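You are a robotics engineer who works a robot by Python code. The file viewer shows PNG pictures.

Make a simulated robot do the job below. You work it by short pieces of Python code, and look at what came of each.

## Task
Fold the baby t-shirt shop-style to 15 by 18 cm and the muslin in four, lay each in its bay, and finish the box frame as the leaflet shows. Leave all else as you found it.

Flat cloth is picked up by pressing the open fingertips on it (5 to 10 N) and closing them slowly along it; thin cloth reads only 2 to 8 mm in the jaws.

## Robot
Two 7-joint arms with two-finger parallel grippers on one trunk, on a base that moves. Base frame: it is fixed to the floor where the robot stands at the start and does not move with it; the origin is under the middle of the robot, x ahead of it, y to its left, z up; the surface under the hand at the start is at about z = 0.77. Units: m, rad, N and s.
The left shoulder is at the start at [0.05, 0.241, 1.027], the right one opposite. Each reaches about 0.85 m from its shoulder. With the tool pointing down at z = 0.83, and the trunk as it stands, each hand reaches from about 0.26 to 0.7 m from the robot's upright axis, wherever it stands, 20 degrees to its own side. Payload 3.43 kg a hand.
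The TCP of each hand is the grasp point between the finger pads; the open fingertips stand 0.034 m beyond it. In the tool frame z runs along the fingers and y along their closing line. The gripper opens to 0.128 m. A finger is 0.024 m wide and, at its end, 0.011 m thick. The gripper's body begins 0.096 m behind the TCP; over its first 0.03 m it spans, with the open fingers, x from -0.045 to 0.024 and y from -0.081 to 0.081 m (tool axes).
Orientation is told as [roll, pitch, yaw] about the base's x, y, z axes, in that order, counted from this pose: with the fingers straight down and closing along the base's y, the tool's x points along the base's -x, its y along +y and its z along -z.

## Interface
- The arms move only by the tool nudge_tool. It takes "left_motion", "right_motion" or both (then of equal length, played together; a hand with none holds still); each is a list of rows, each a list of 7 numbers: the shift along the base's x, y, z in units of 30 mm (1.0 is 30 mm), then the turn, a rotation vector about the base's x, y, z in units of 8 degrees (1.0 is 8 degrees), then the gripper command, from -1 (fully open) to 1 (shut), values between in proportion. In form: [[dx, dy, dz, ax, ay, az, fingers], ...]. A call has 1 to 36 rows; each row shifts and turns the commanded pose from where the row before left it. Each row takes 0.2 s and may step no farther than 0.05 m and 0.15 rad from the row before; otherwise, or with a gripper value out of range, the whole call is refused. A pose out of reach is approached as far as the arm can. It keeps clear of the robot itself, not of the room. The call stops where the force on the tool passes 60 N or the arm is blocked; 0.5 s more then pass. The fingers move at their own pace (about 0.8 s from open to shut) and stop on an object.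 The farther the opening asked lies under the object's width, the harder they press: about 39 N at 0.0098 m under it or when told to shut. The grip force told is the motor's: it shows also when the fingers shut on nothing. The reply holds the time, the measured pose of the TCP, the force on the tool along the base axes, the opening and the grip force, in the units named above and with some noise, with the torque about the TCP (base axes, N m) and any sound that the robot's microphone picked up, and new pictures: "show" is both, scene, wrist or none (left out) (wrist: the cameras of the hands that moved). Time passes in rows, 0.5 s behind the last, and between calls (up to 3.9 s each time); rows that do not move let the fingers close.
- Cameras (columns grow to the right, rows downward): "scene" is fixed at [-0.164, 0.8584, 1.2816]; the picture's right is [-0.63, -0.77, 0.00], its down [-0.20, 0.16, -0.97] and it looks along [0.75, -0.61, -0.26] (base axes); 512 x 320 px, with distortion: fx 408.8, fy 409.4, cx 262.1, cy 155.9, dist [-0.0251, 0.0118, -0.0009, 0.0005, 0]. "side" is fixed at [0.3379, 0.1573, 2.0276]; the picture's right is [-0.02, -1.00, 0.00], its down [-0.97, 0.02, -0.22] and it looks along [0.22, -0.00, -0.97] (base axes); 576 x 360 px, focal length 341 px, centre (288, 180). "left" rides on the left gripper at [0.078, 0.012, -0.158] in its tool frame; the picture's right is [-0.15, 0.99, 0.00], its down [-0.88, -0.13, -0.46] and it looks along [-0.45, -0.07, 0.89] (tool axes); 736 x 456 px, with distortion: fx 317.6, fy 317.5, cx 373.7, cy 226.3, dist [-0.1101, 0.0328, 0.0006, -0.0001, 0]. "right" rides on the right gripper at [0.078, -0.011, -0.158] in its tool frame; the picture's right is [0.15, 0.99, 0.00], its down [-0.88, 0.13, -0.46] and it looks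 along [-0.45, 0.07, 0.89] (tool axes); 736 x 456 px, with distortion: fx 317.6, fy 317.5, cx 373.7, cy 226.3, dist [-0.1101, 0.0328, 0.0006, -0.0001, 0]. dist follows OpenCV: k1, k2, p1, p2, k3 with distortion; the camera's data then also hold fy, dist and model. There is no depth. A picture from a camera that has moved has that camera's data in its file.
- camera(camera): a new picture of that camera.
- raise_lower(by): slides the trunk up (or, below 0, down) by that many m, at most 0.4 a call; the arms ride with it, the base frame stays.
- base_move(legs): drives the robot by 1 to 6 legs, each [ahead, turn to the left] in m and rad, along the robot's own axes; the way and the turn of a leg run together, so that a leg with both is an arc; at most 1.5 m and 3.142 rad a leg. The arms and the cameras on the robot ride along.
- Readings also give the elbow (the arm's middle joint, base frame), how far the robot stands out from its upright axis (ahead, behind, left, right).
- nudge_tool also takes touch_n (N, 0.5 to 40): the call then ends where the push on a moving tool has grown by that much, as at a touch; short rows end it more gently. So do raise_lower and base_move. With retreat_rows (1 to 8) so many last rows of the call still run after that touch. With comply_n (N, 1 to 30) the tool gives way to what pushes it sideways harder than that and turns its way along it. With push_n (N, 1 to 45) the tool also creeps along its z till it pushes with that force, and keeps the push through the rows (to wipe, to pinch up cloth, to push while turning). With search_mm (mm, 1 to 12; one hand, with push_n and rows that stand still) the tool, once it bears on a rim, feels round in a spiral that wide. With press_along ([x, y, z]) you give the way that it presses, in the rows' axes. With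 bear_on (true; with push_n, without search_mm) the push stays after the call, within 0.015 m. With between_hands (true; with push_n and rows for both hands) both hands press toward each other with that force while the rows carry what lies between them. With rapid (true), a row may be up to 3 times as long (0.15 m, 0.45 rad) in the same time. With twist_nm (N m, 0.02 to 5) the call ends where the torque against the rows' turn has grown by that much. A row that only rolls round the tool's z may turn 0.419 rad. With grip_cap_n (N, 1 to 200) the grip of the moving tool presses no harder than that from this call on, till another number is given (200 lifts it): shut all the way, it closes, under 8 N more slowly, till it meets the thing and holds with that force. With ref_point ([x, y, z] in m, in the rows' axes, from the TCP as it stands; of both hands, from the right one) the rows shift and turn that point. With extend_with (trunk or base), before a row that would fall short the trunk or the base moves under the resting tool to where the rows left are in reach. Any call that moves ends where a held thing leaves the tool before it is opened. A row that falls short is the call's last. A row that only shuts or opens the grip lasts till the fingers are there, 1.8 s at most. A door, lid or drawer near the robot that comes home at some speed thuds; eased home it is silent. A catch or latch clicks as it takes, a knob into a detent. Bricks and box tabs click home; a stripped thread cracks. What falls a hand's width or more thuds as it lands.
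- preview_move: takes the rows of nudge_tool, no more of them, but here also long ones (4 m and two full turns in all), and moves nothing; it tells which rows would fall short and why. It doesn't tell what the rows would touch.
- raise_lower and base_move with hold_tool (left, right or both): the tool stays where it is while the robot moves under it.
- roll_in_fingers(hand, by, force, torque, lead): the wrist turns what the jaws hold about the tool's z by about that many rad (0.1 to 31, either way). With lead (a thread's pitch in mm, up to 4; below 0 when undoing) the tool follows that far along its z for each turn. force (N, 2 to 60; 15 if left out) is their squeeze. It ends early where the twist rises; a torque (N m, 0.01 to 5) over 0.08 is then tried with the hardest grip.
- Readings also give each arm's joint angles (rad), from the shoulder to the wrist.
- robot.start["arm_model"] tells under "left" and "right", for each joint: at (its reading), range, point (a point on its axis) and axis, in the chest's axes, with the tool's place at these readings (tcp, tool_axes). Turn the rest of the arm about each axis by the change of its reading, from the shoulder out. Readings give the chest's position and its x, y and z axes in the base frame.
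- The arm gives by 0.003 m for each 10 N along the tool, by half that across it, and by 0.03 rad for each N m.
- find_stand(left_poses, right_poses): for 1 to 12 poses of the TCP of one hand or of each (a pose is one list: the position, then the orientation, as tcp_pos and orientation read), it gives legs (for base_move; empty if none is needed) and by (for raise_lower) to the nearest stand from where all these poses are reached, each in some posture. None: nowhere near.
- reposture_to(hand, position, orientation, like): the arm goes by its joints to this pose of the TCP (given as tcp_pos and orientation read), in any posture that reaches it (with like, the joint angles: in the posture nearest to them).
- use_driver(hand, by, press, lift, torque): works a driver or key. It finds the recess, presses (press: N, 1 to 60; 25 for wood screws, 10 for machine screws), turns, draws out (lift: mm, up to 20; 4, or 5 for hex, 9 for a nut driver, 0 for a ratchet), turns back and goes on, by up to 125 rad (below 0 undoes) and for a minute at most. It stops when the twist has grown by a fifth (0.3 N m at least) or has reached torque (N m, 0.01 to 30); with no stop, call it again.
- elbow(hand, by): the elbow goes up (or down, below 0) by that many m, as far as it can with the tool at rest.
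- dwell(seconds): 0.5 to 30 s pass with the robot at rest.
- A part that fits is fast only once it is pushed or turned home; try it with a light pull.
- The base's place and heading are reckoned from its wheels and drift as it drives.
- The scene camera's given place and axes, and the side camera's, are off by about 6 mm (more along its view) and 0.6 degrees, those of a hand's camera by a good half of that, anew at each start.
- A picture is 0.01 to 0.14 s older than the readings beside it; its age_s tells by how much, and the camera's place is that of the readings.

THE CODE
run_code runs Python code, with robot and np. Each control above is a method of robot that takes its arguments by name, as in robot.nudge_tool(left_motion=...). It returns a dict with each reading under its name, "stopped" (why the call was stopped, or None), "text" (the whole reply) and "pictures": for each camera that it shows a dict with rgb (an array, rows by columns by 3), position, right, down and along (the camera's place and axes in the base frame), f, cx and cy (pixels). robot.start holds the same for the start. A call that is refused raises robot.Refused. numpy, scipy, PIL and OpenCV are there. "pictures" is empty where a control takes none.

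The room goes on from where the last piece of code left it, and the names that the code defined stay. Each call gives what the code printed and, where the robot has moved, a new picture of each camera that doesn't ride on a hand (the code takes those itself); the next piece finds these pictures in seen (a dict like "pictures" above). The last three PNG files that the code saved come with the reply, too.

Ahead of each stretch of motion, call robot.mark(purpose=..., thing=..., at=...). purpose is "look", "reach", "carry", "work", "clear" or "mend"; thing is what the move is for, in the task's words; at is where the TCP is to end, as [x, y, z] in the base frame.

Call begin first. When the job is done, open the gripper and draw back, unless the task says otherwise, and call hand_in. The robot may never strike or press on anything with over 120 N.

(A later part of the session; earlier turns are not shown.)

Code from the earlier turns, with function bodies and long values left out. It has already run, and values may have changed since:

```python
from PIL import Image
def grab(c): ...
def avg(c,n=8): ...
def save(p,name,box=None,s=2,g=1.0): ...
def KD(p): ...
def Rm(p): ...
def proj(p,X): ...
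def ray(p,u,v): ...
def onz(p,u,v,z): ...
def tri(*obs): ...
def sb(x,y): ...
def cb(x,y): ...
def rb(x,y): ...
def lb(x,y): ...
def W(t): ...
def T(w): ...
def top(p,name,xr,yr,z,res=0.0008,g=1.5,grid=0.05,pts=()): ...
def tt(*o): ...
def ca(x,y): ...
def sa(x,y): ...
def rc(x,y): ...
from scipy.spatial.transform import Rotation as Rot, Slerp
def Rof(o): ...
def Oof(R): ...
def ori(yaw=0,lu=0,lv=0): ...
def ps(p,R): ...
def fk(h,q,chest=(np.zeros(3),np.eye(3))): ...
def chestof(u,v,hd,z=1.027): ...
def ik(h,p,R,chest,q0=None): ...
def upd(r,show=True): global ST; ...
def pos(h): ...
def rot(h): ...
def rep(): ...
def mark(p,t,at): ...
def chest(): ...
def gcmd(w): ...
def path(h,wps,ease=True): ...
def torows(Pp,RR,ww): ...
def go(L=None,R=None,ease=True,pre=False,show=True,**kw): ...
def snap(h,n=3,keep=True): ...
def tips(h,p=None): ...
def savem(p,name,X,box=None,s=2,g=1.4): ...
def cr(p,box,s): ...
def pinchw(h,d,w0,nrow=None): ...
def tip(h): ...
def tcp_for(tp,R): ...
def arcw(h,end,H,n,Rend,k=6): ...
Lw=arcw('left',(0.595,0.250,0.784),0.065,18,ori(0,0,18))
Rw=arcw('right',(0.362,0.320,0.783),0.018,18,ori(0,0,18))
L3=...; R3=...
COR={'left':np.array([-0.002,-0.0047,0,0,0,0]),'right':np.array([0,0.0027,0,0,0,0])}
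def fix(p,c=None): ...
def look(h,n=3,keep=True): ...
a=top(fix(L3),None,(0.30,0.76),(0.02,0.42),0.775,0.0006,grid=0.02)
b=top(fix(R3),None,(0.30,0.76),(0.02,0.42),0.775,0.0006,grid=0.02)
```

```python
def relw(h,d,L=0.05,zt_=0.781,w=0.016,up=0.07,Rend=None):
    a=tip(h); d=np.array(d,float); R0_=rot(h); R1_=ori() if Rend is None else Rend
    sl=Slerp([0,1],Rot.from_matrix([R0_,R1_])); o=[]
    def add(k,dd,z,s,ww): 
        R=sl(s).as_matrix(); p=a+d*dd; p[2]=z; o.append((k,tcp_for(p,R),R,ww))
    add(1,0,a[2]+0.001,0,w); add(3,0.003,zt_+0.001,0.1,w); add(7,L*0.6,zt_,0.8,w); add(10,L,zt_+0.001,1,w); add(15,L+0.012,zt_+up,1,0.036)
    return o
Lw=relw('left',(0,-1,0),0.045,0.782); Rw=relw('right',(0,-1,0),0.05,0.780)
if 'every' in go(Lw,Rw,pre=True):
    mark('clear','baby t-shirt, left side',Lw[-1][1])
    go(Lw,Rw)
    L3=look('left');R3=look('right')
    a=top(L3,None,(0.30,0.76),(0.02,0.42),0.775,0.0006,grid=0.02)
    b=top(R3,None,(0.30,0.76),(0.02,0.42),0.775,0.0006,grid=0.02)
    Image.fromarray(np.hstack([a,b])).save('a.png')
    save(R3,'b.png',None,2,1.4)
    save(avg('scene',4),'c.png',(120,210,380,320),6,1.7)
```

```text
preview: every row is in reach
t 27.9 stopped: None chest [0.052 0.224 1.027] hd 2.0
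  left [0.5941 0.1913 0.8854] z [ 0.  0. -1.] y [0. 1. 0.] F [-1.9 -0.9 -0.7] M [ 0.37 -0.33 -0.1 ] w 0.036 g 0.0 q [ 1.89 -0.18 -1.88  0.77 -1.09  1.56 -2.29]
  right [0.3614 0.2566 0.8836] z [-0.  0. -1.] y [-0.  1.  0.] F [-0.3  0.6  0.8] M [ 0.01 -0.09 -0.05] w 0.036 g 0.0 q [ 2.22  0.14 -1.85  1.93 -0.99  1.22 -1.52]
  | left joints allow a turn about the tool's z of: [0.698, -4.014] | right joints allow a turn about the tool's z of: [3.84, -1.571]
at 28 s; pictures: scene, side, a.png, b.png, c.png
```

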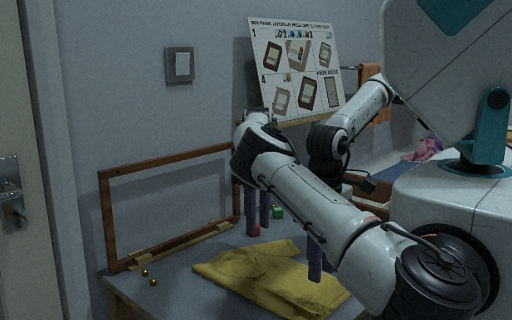

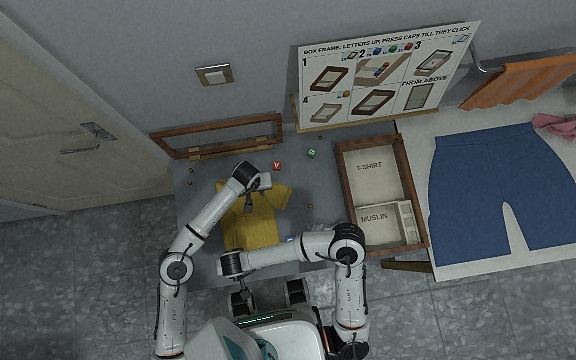

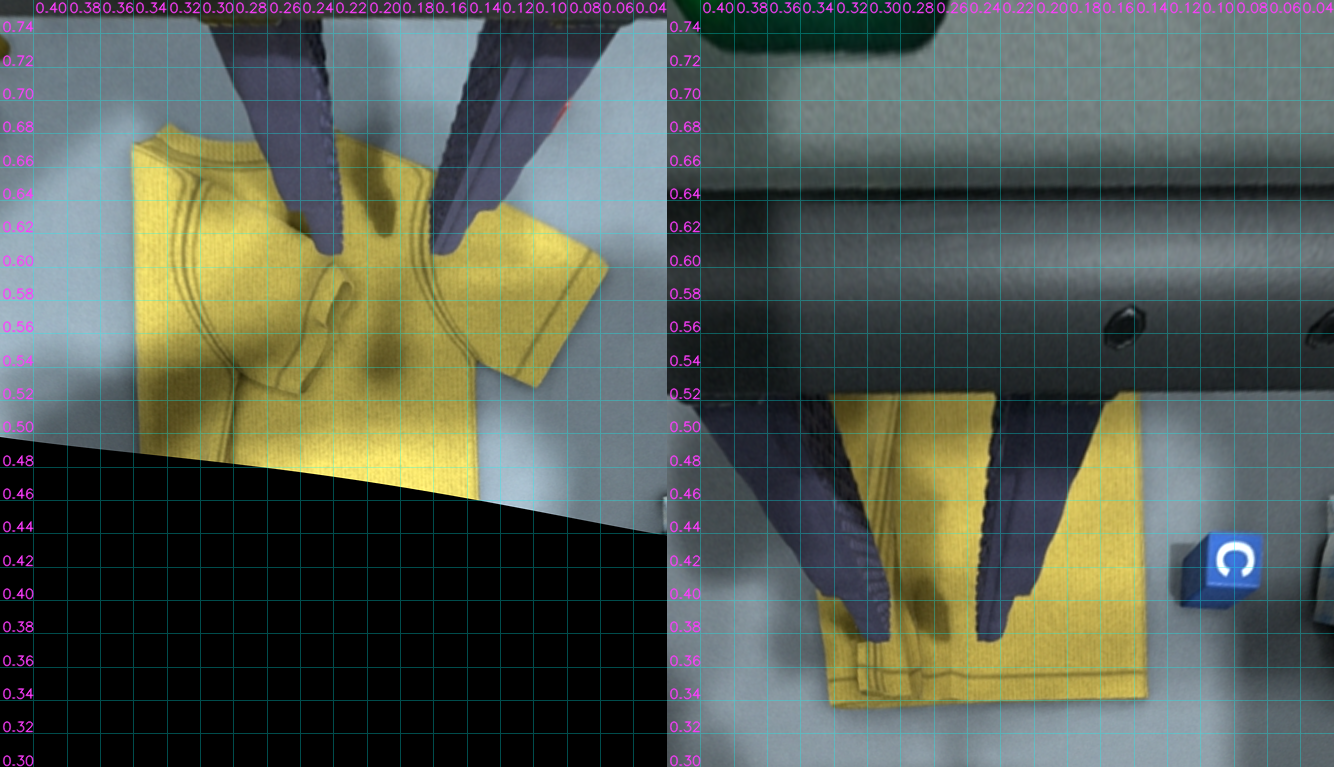

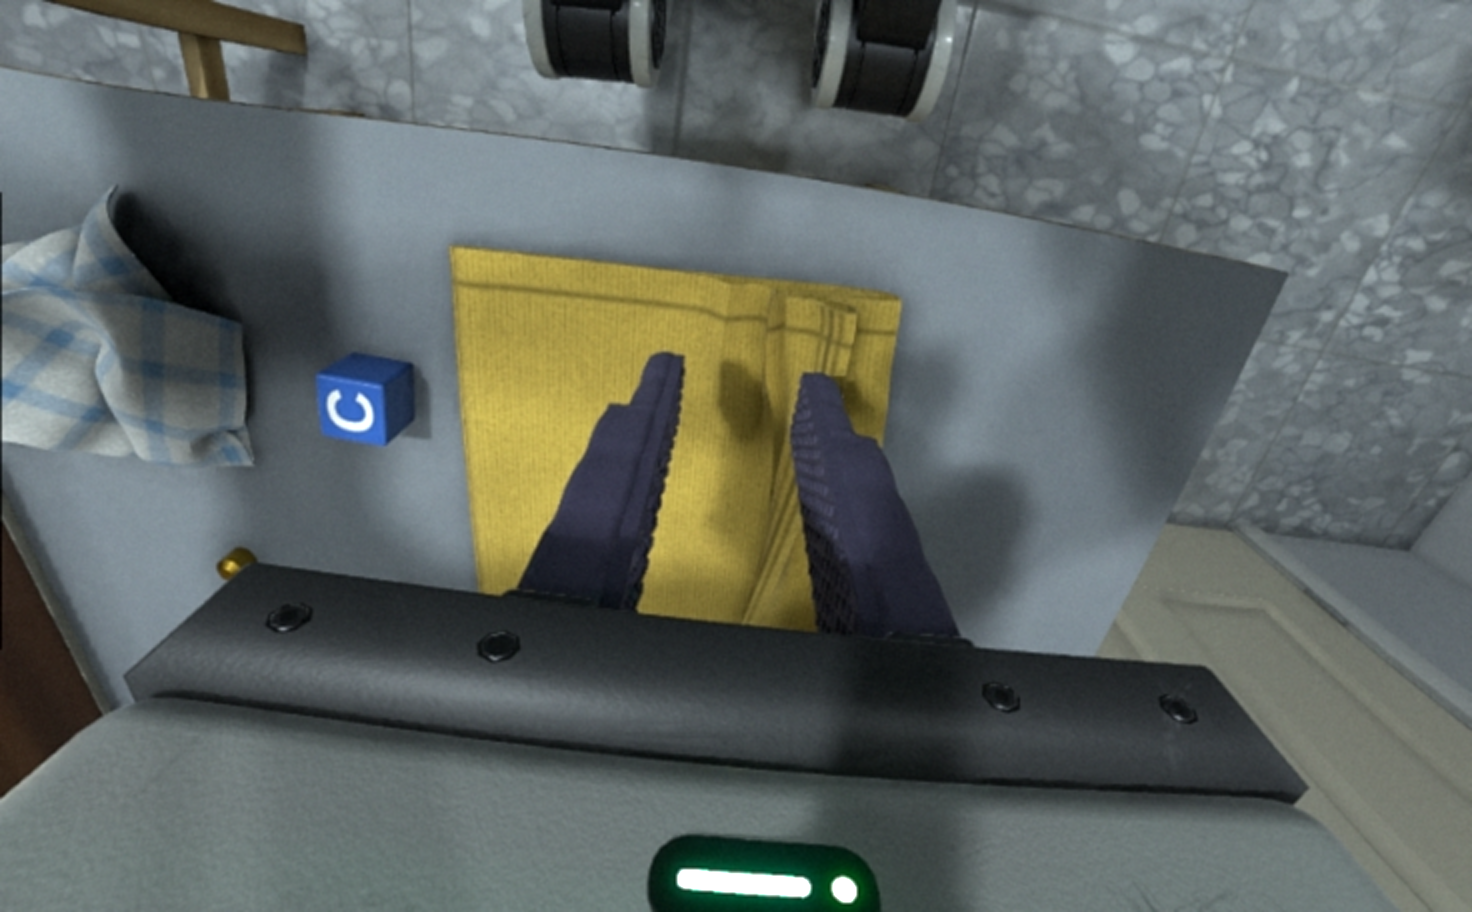

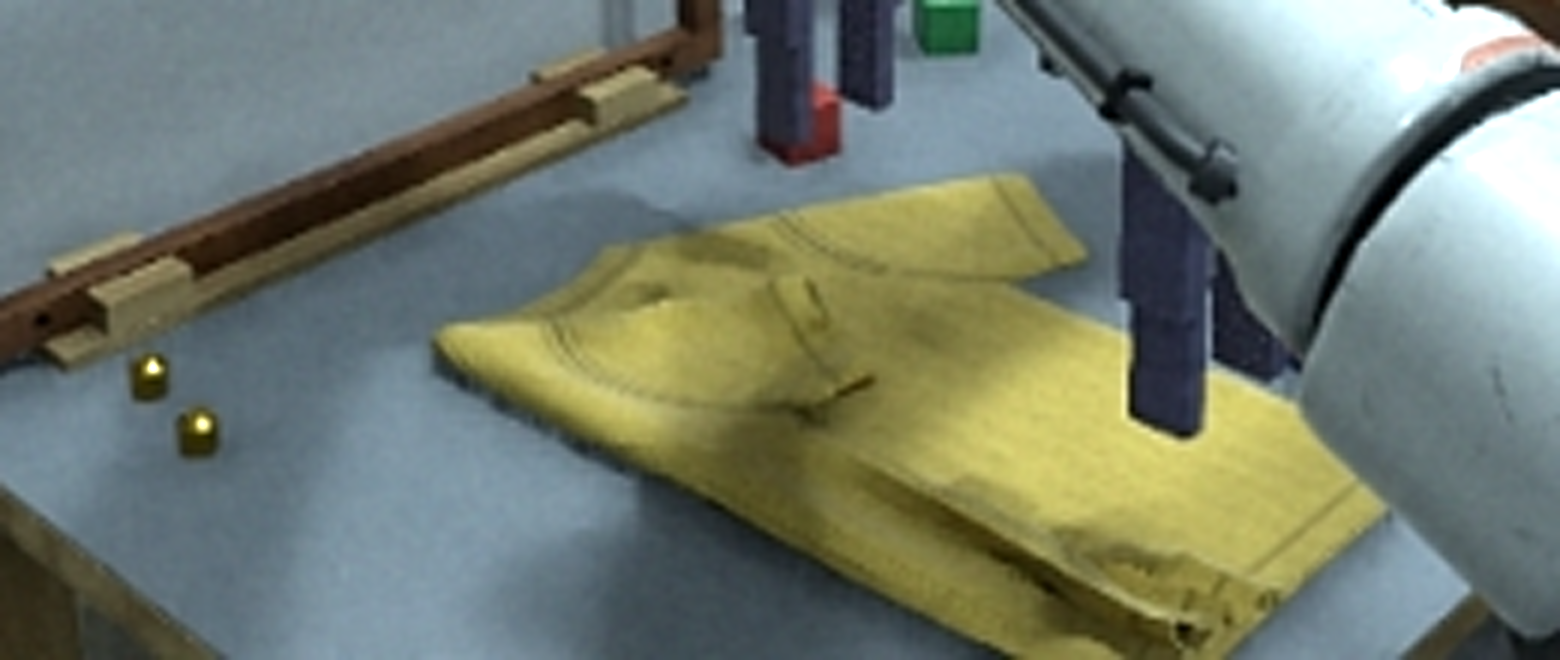

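```python
R3=look('right',6)
save(R3,'a.png',(320,110,500,330),6,1.6)
save(avg('scene',8),'b.png',(230,250,360,320),11,1.8)
top(avg('side',8),'c.png',(0.28,0.76),(0.0,0.52),0.775,0.0006,grid=0.02)
```

```text
at 28 s; pictures: a.png, b.png, c.png
```

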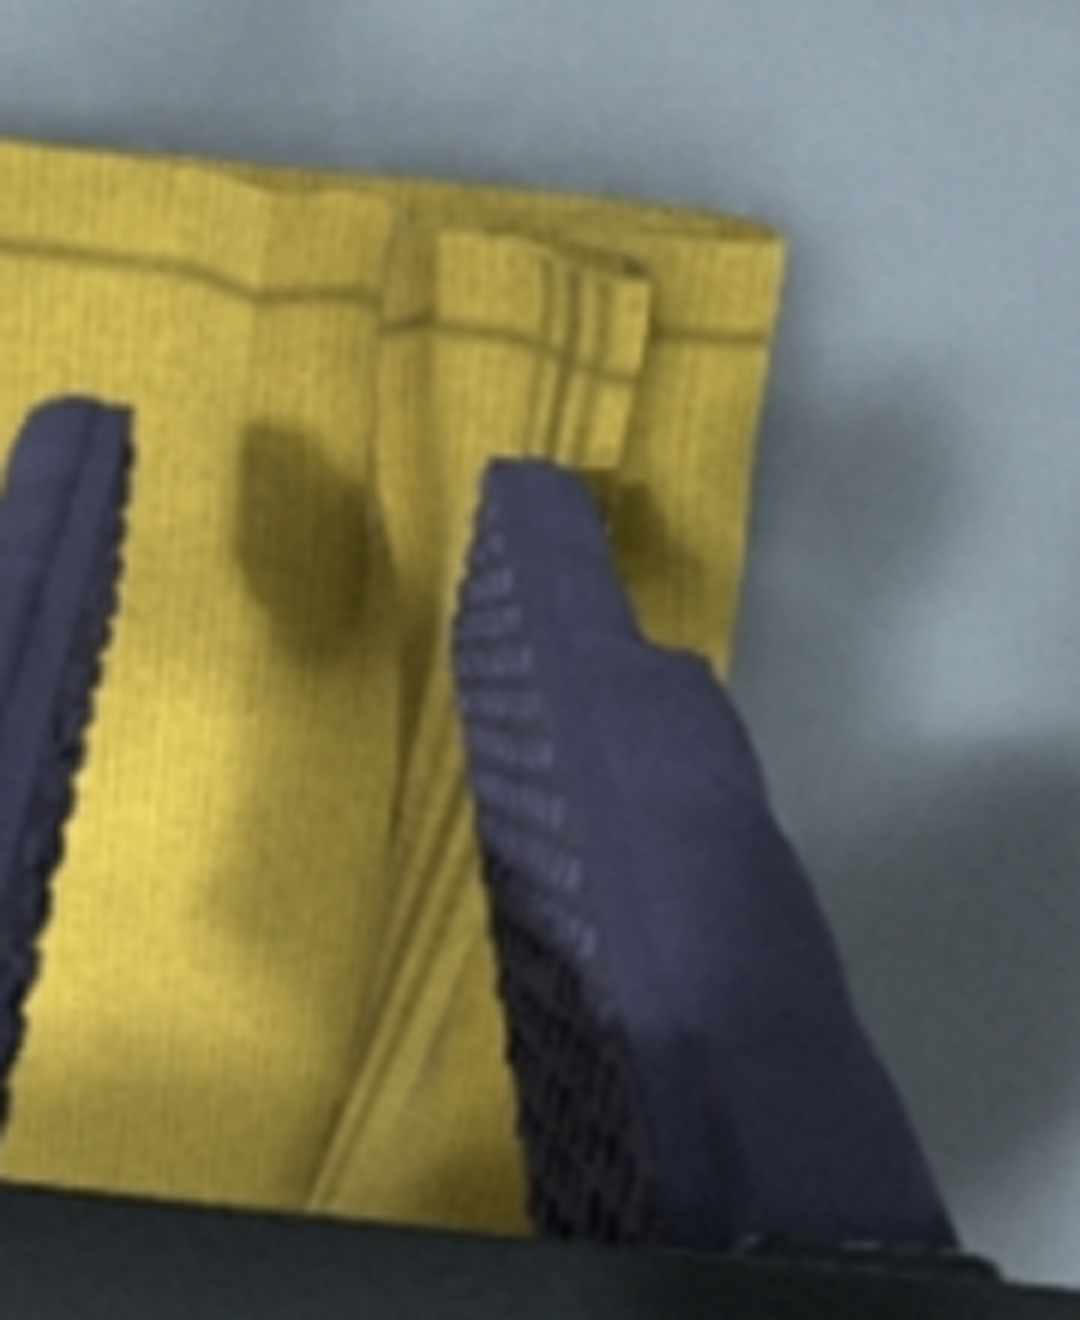

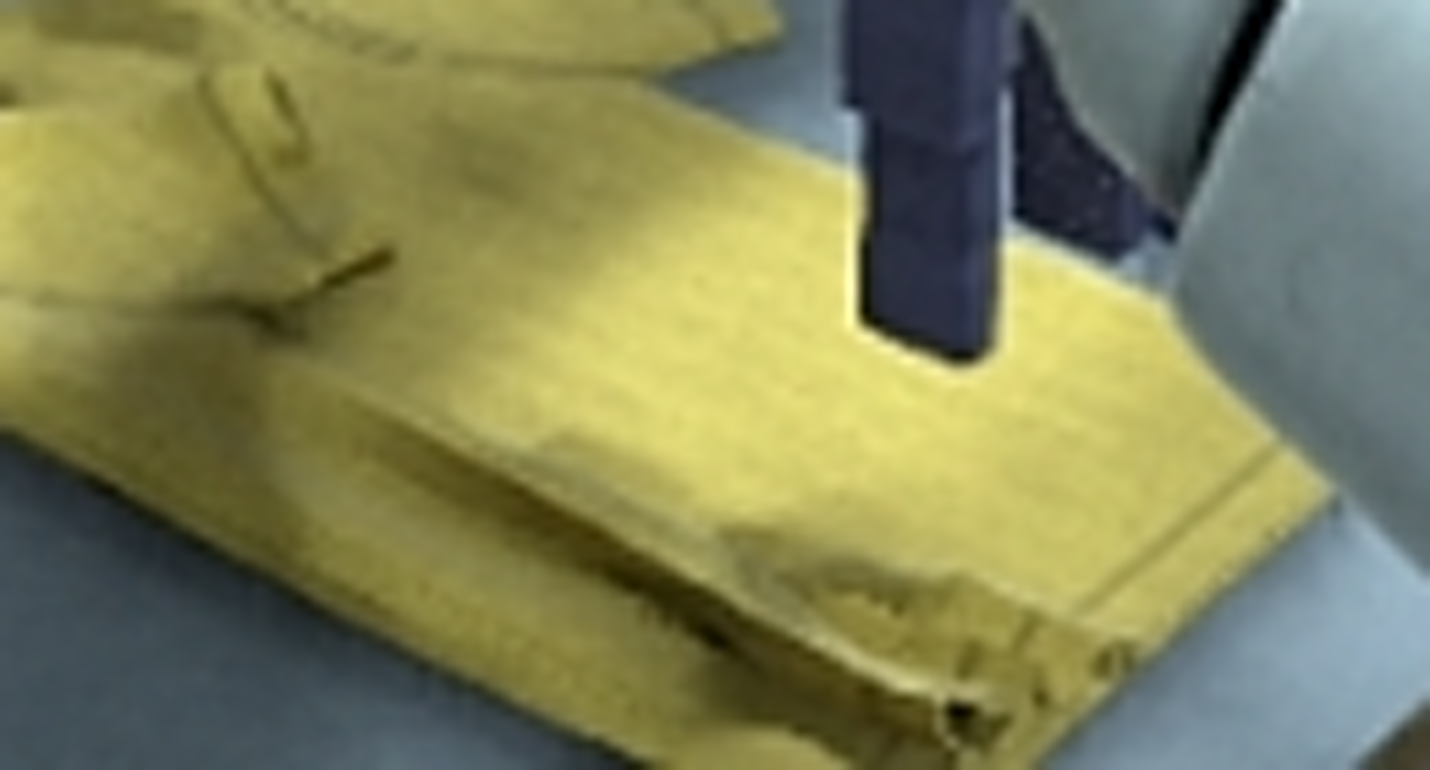

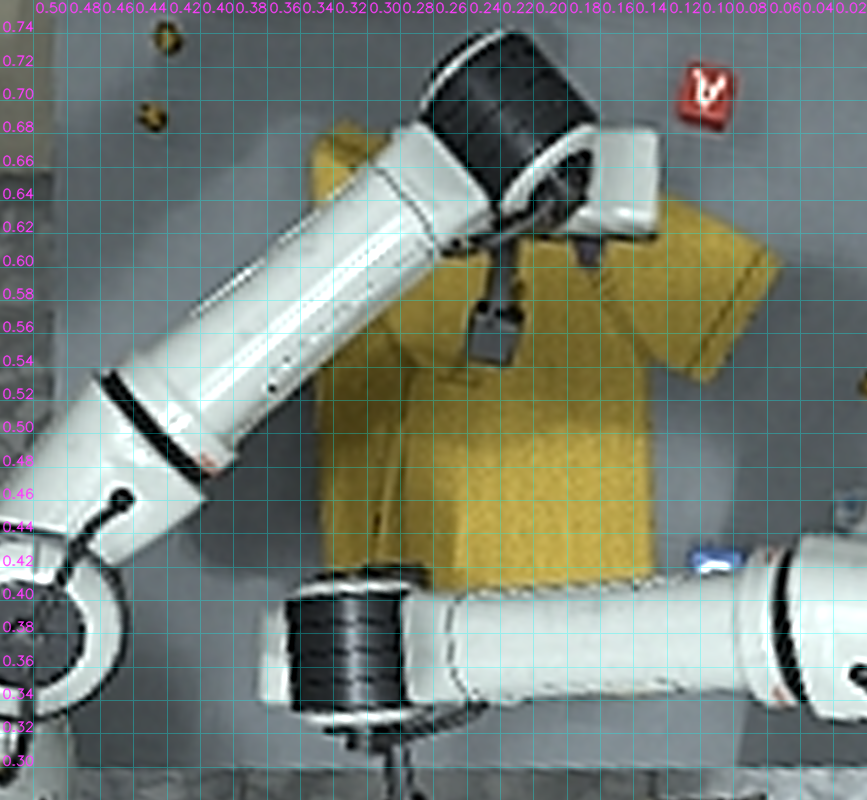

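```python
mark('mend','baby t-shirt, curled edge of the left flap',(0.368,0.288,0.81))
go(None,[(5,(0.368,0.319,0.840),None,0.0),(9,(0.368,0.3175,0.812),None,0.0)])
R3=look('right',3)
save(R3,'a.png',(250,80,500,300),5,1.6)
```

```text
t 30.1 stopped: None chest [0.052 0.224 1.027] hd 2.0
  left [0.5942 0.1915 0.8848] z [ 0.  0. -1.] y [0. 1. 0.] F [-1.8 -0.7 -1. ] M [ 0.32 -0.35 -0.05] w 0.036 g 0.0 q [ 1.89 -0.18 -1.88  0.77 -1.09  1.56 -2.29]
  right [0.3685 0.3172 0.8113] z [ 0.  0. -1.] y [-0.  1.  0.] F [-0.7 -0.6  3.6] M [ 0.14 -0.11 -0.01] w 0.0 g 28.0 q [ 2.09 -0.1  -1.94  1.76 -1.09  1.11 -1.47]
  | right joints allow a turn about the tool's z of: [1.571, -1.571]
at 30 s; pictures: scene, side, a.png
```

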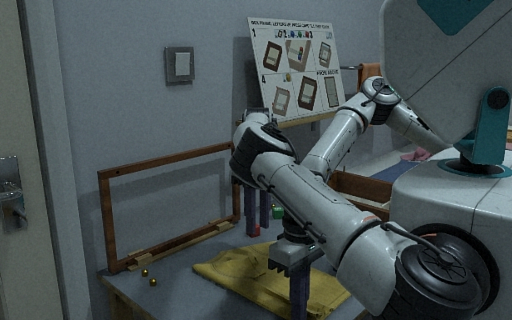

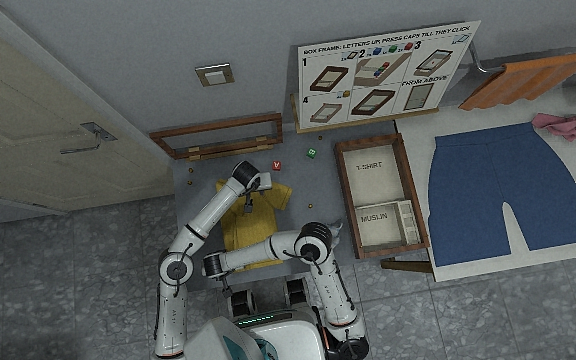

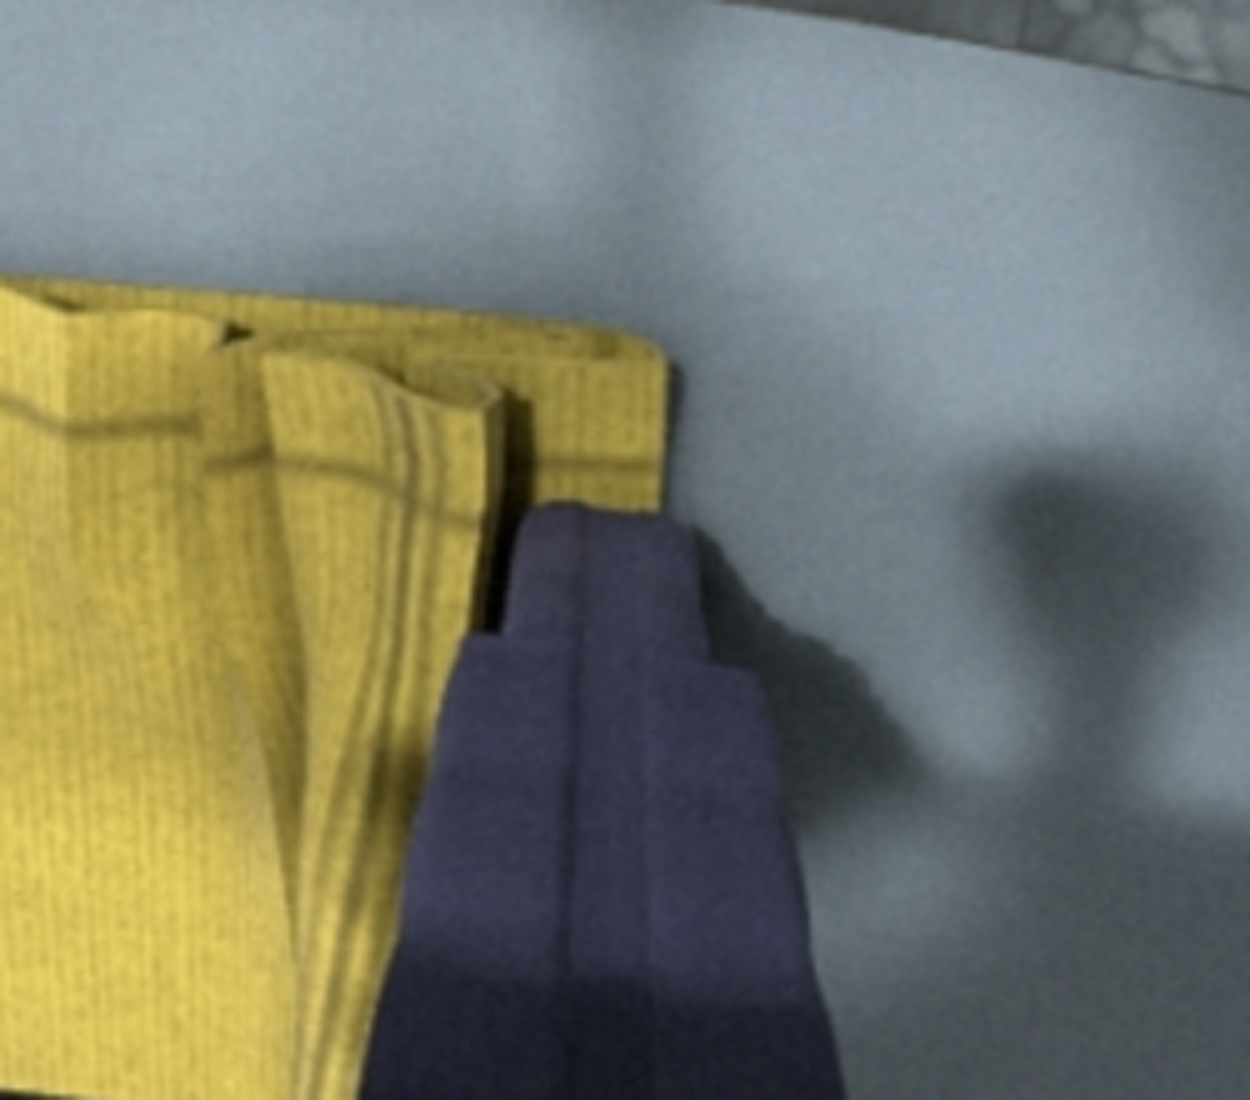

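```python
p=pos('right')
go(None,[(3,p,None,0.0),(4,p+[0,-0.006,0],None,0.012),(12,p+[0,-0.030,0],None,0.06),(13,None,None,None)],ease=False,push_n=4)
R3=look('right',3)
save(R3,'a.png',(250,80,500,300),5,1.6)
```

```text
t 33.0 stopped: None chest [0.052 0.224 1.027] hd 2.0
  left [0.5942 0.1916 0.8848] z [ 0.  0. -1.] y [0. 1. 0.] F [-1.7 -0.8 -0.9] M [ 0.33 -0.34 -0.04] w 0.036 g 0.1 q [ 1.89 -0.18 -1.88  0.77 -1.09  1.56 -2.29]
  right [0.3684 0.2875 0.8094] z [ 0. -0. -1.] y [-0.  1. -0.] F [-1.   1.4  2.5] M [-0.16 -0.11  0.01] w 0.0598 g 0.2 q [ 2.1  -0.02 -1.96  1.86 -1.12  1.09 -1.46]
  | right joints allow a turn about the tool's z of: [2.443, -1.571]
at 33 s; pictures: scene, side, a.png
```

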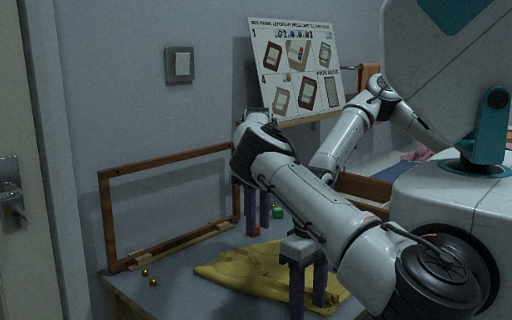

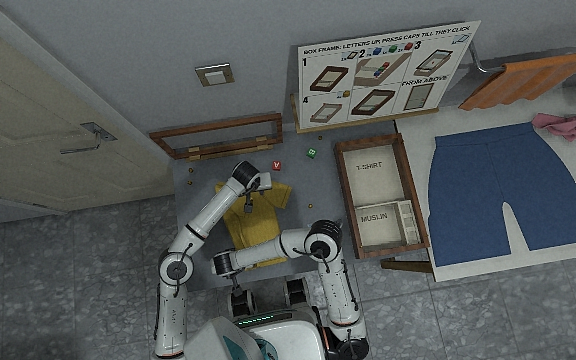

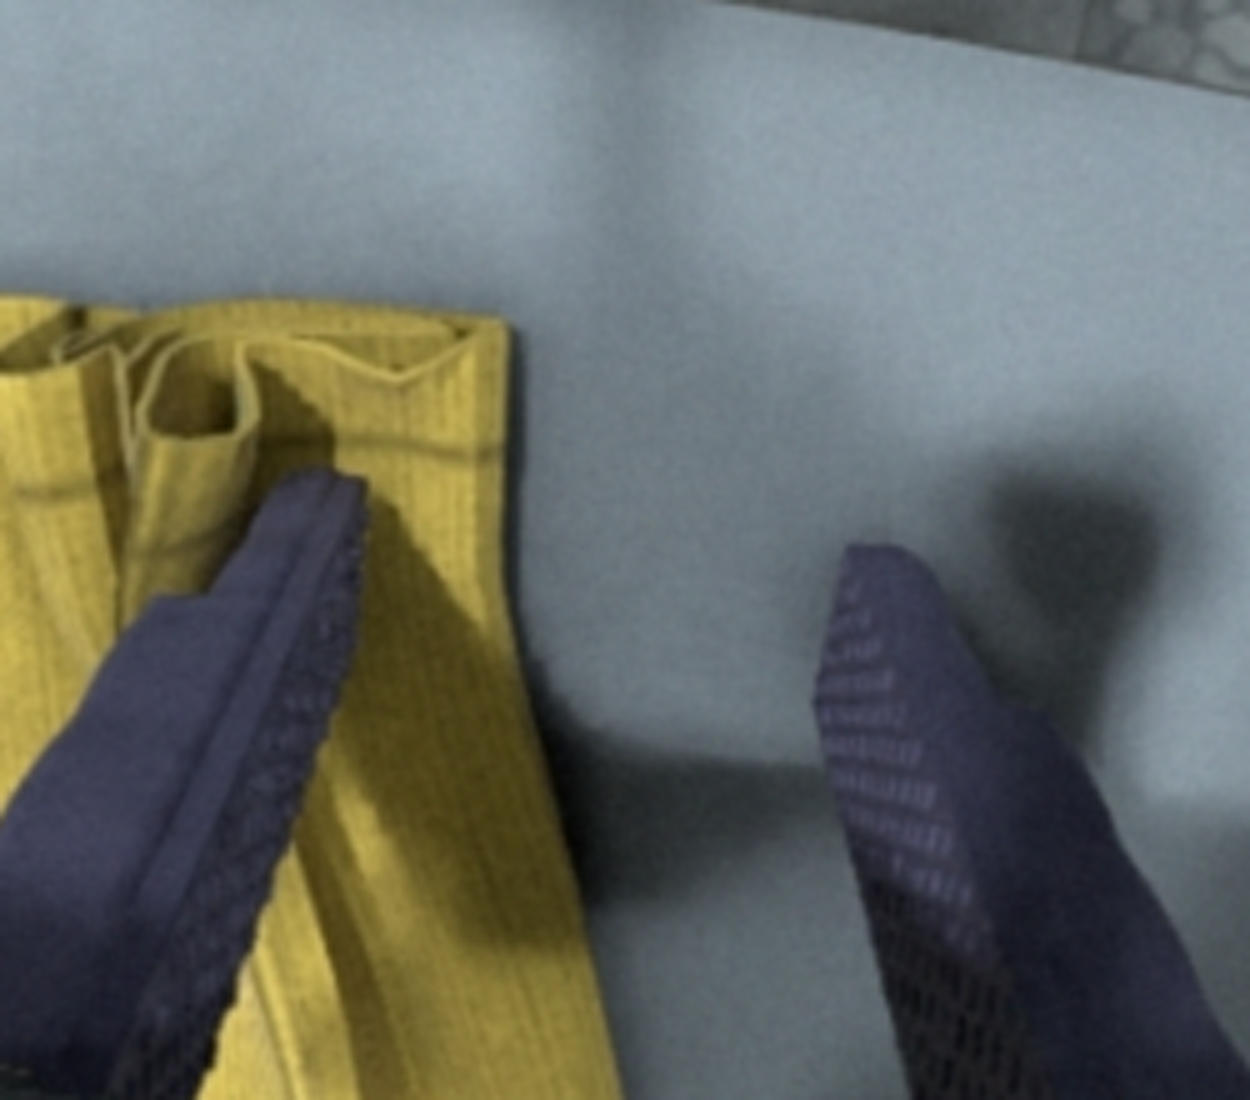

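```python
save(R3,'a.png',None,2,1.5)
L3=look('left')
a=top(L3,None,(0.30,0.76),(0.02,0.42),0.775,0.0006,grid=0.02)
b=top(R3,None,(0.30,0.76),(0.02,0.42),0.775,0.0006,grid=0.02)
Image.fromarray(np.hstack([a,b])).save('b.png')
save(avg('scene',4),'c.png',(170,220,380,320),7,1.7)
```

```text
at 33 s; pictures: a.png, b.png, c.png
```

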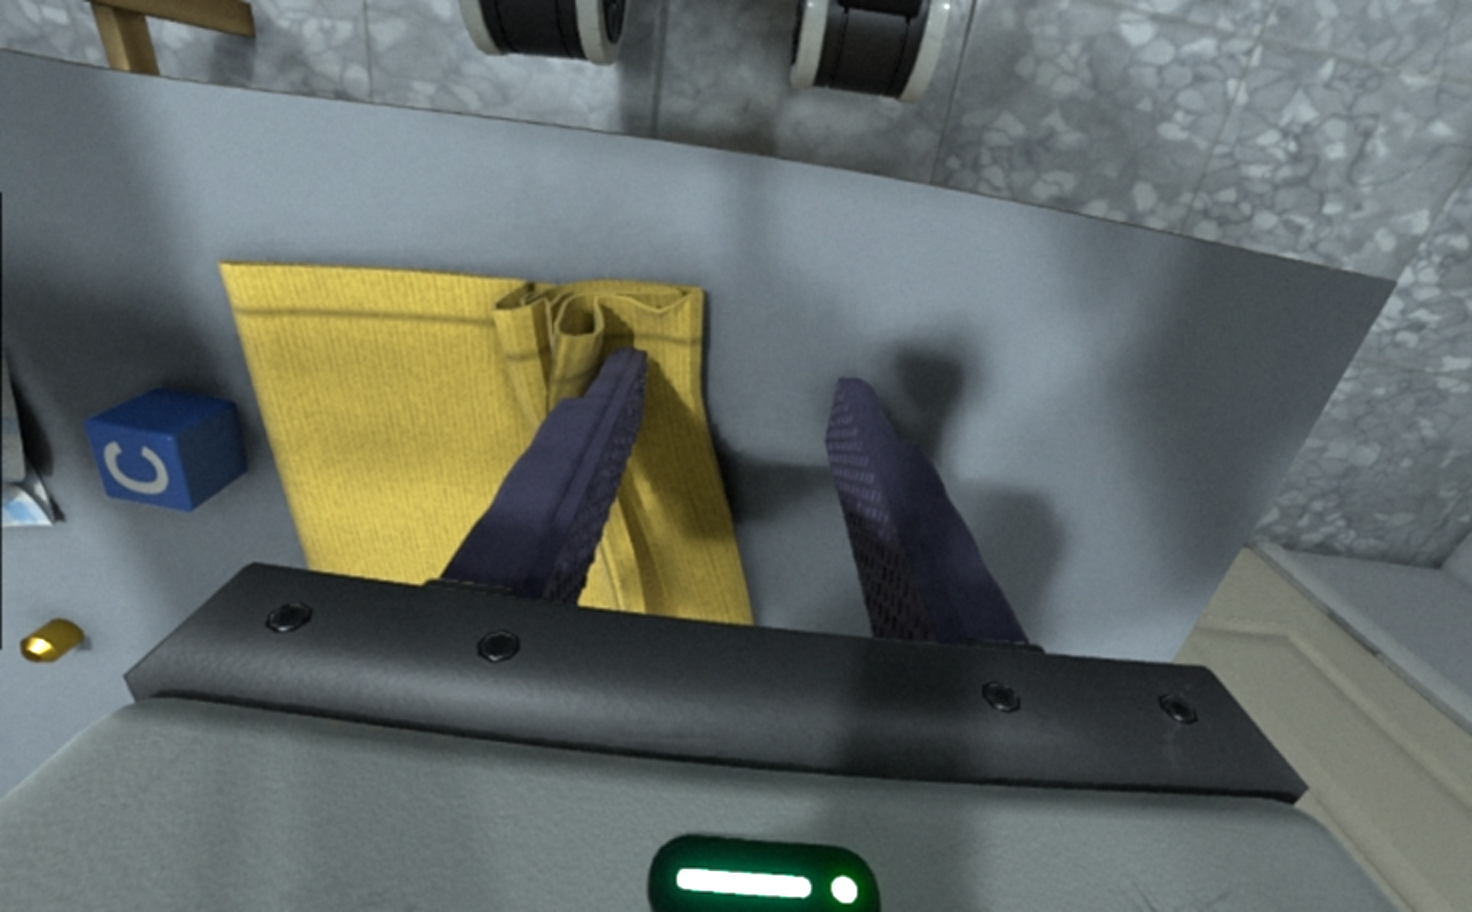

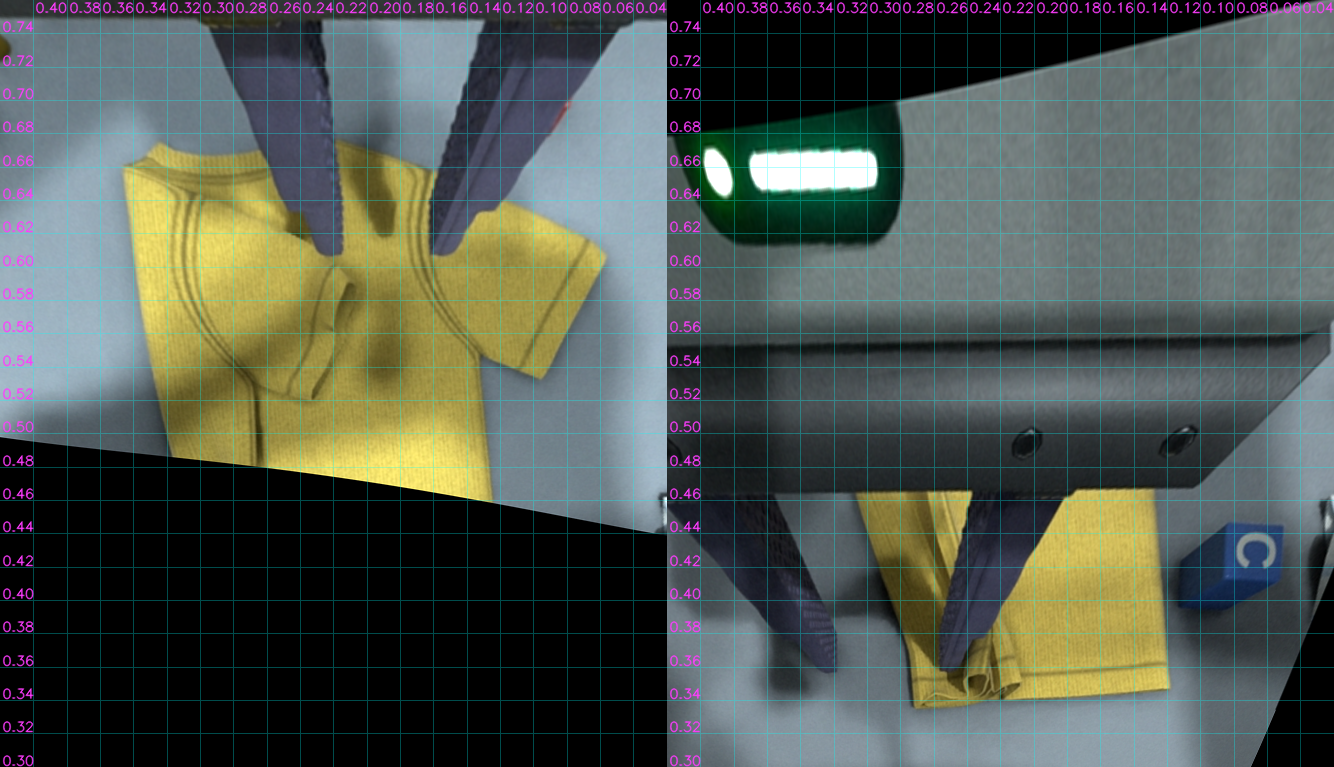

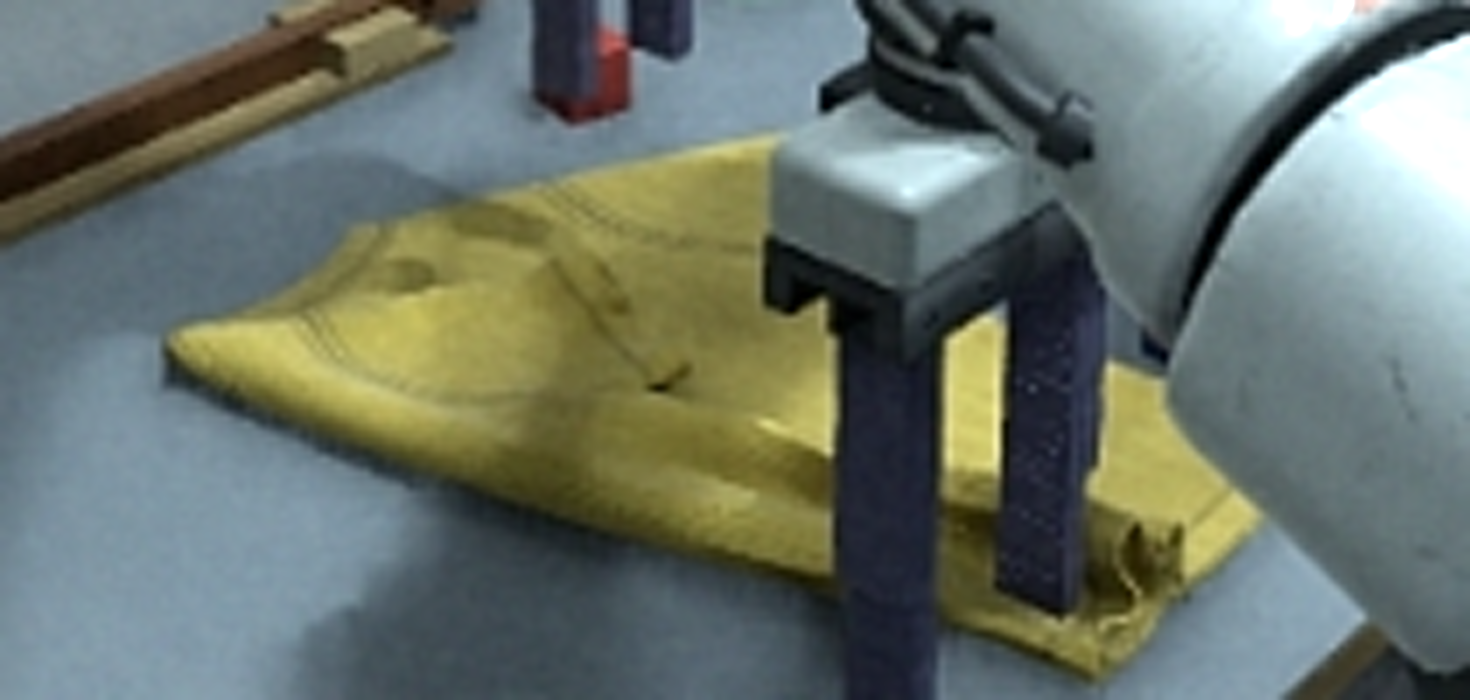

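```python
p=pos('right')
mark('mend','baby t-shirt, draw the left hem corner back',p+[0,0.066,0])
go(None,[(12,p+[0.002,0.066,0],None,None),(13,None,None,None)],ease=False,push_n=4)
def two(name='b.png',xr=(0.30,0.76),yr=(0.02,0.42),z=0.775,res=0.0006):
    global L3,R3
    L3=look('left');R3=look('right')
    Image.fromarray(np.hstack([top(L3,None,xr,yr,z,res,grid=0.02),top(R3,None,xr,yr,z,res,grid=0.02)])).save(name)
two()
save(R3,'a.png',(100,80,500,320),4,1.5)
save(avg('scene',4),'c.png',(170,220,380,320),7,1.7)
```

```text
t 35.7 stopped: None chest [0.051 0.224 1.027] hd 2.0
  left [0.5941 0.1914 0.8849] z [ 0.  0. -1.] y [0. 1. 0.] F [-1.7 -0.7 -1. ] M [ 0.32 -0.33 -0.05] w 0.036 g 0.2 q [ 1.89 -0.18 -1.88  0.77 -1.09  1.56 -2.29]
  right [0.3707 0.351  0.8082] z [ 0.   -0.01 -1.  ] y [-0.    1.   -0.01] F [-0.1 -1.6  4.4] M [-0.22 -0.04 -0.01] w 0.0601 g 0.8 q [ 2.04 -0.2  -1.92  1.61 -1.08  1.16 -1.48]
  | right hand out of reach, approached as far as the arm can: row 12 (row 12: the arm would meet the robot's body; short by 0.002 m and 0.0 rad) | right joints allow a turn about the tool's z of: [0.873, -1.571]
at 36 s; pictures: scene, side, b.png, a.png, c.png
```

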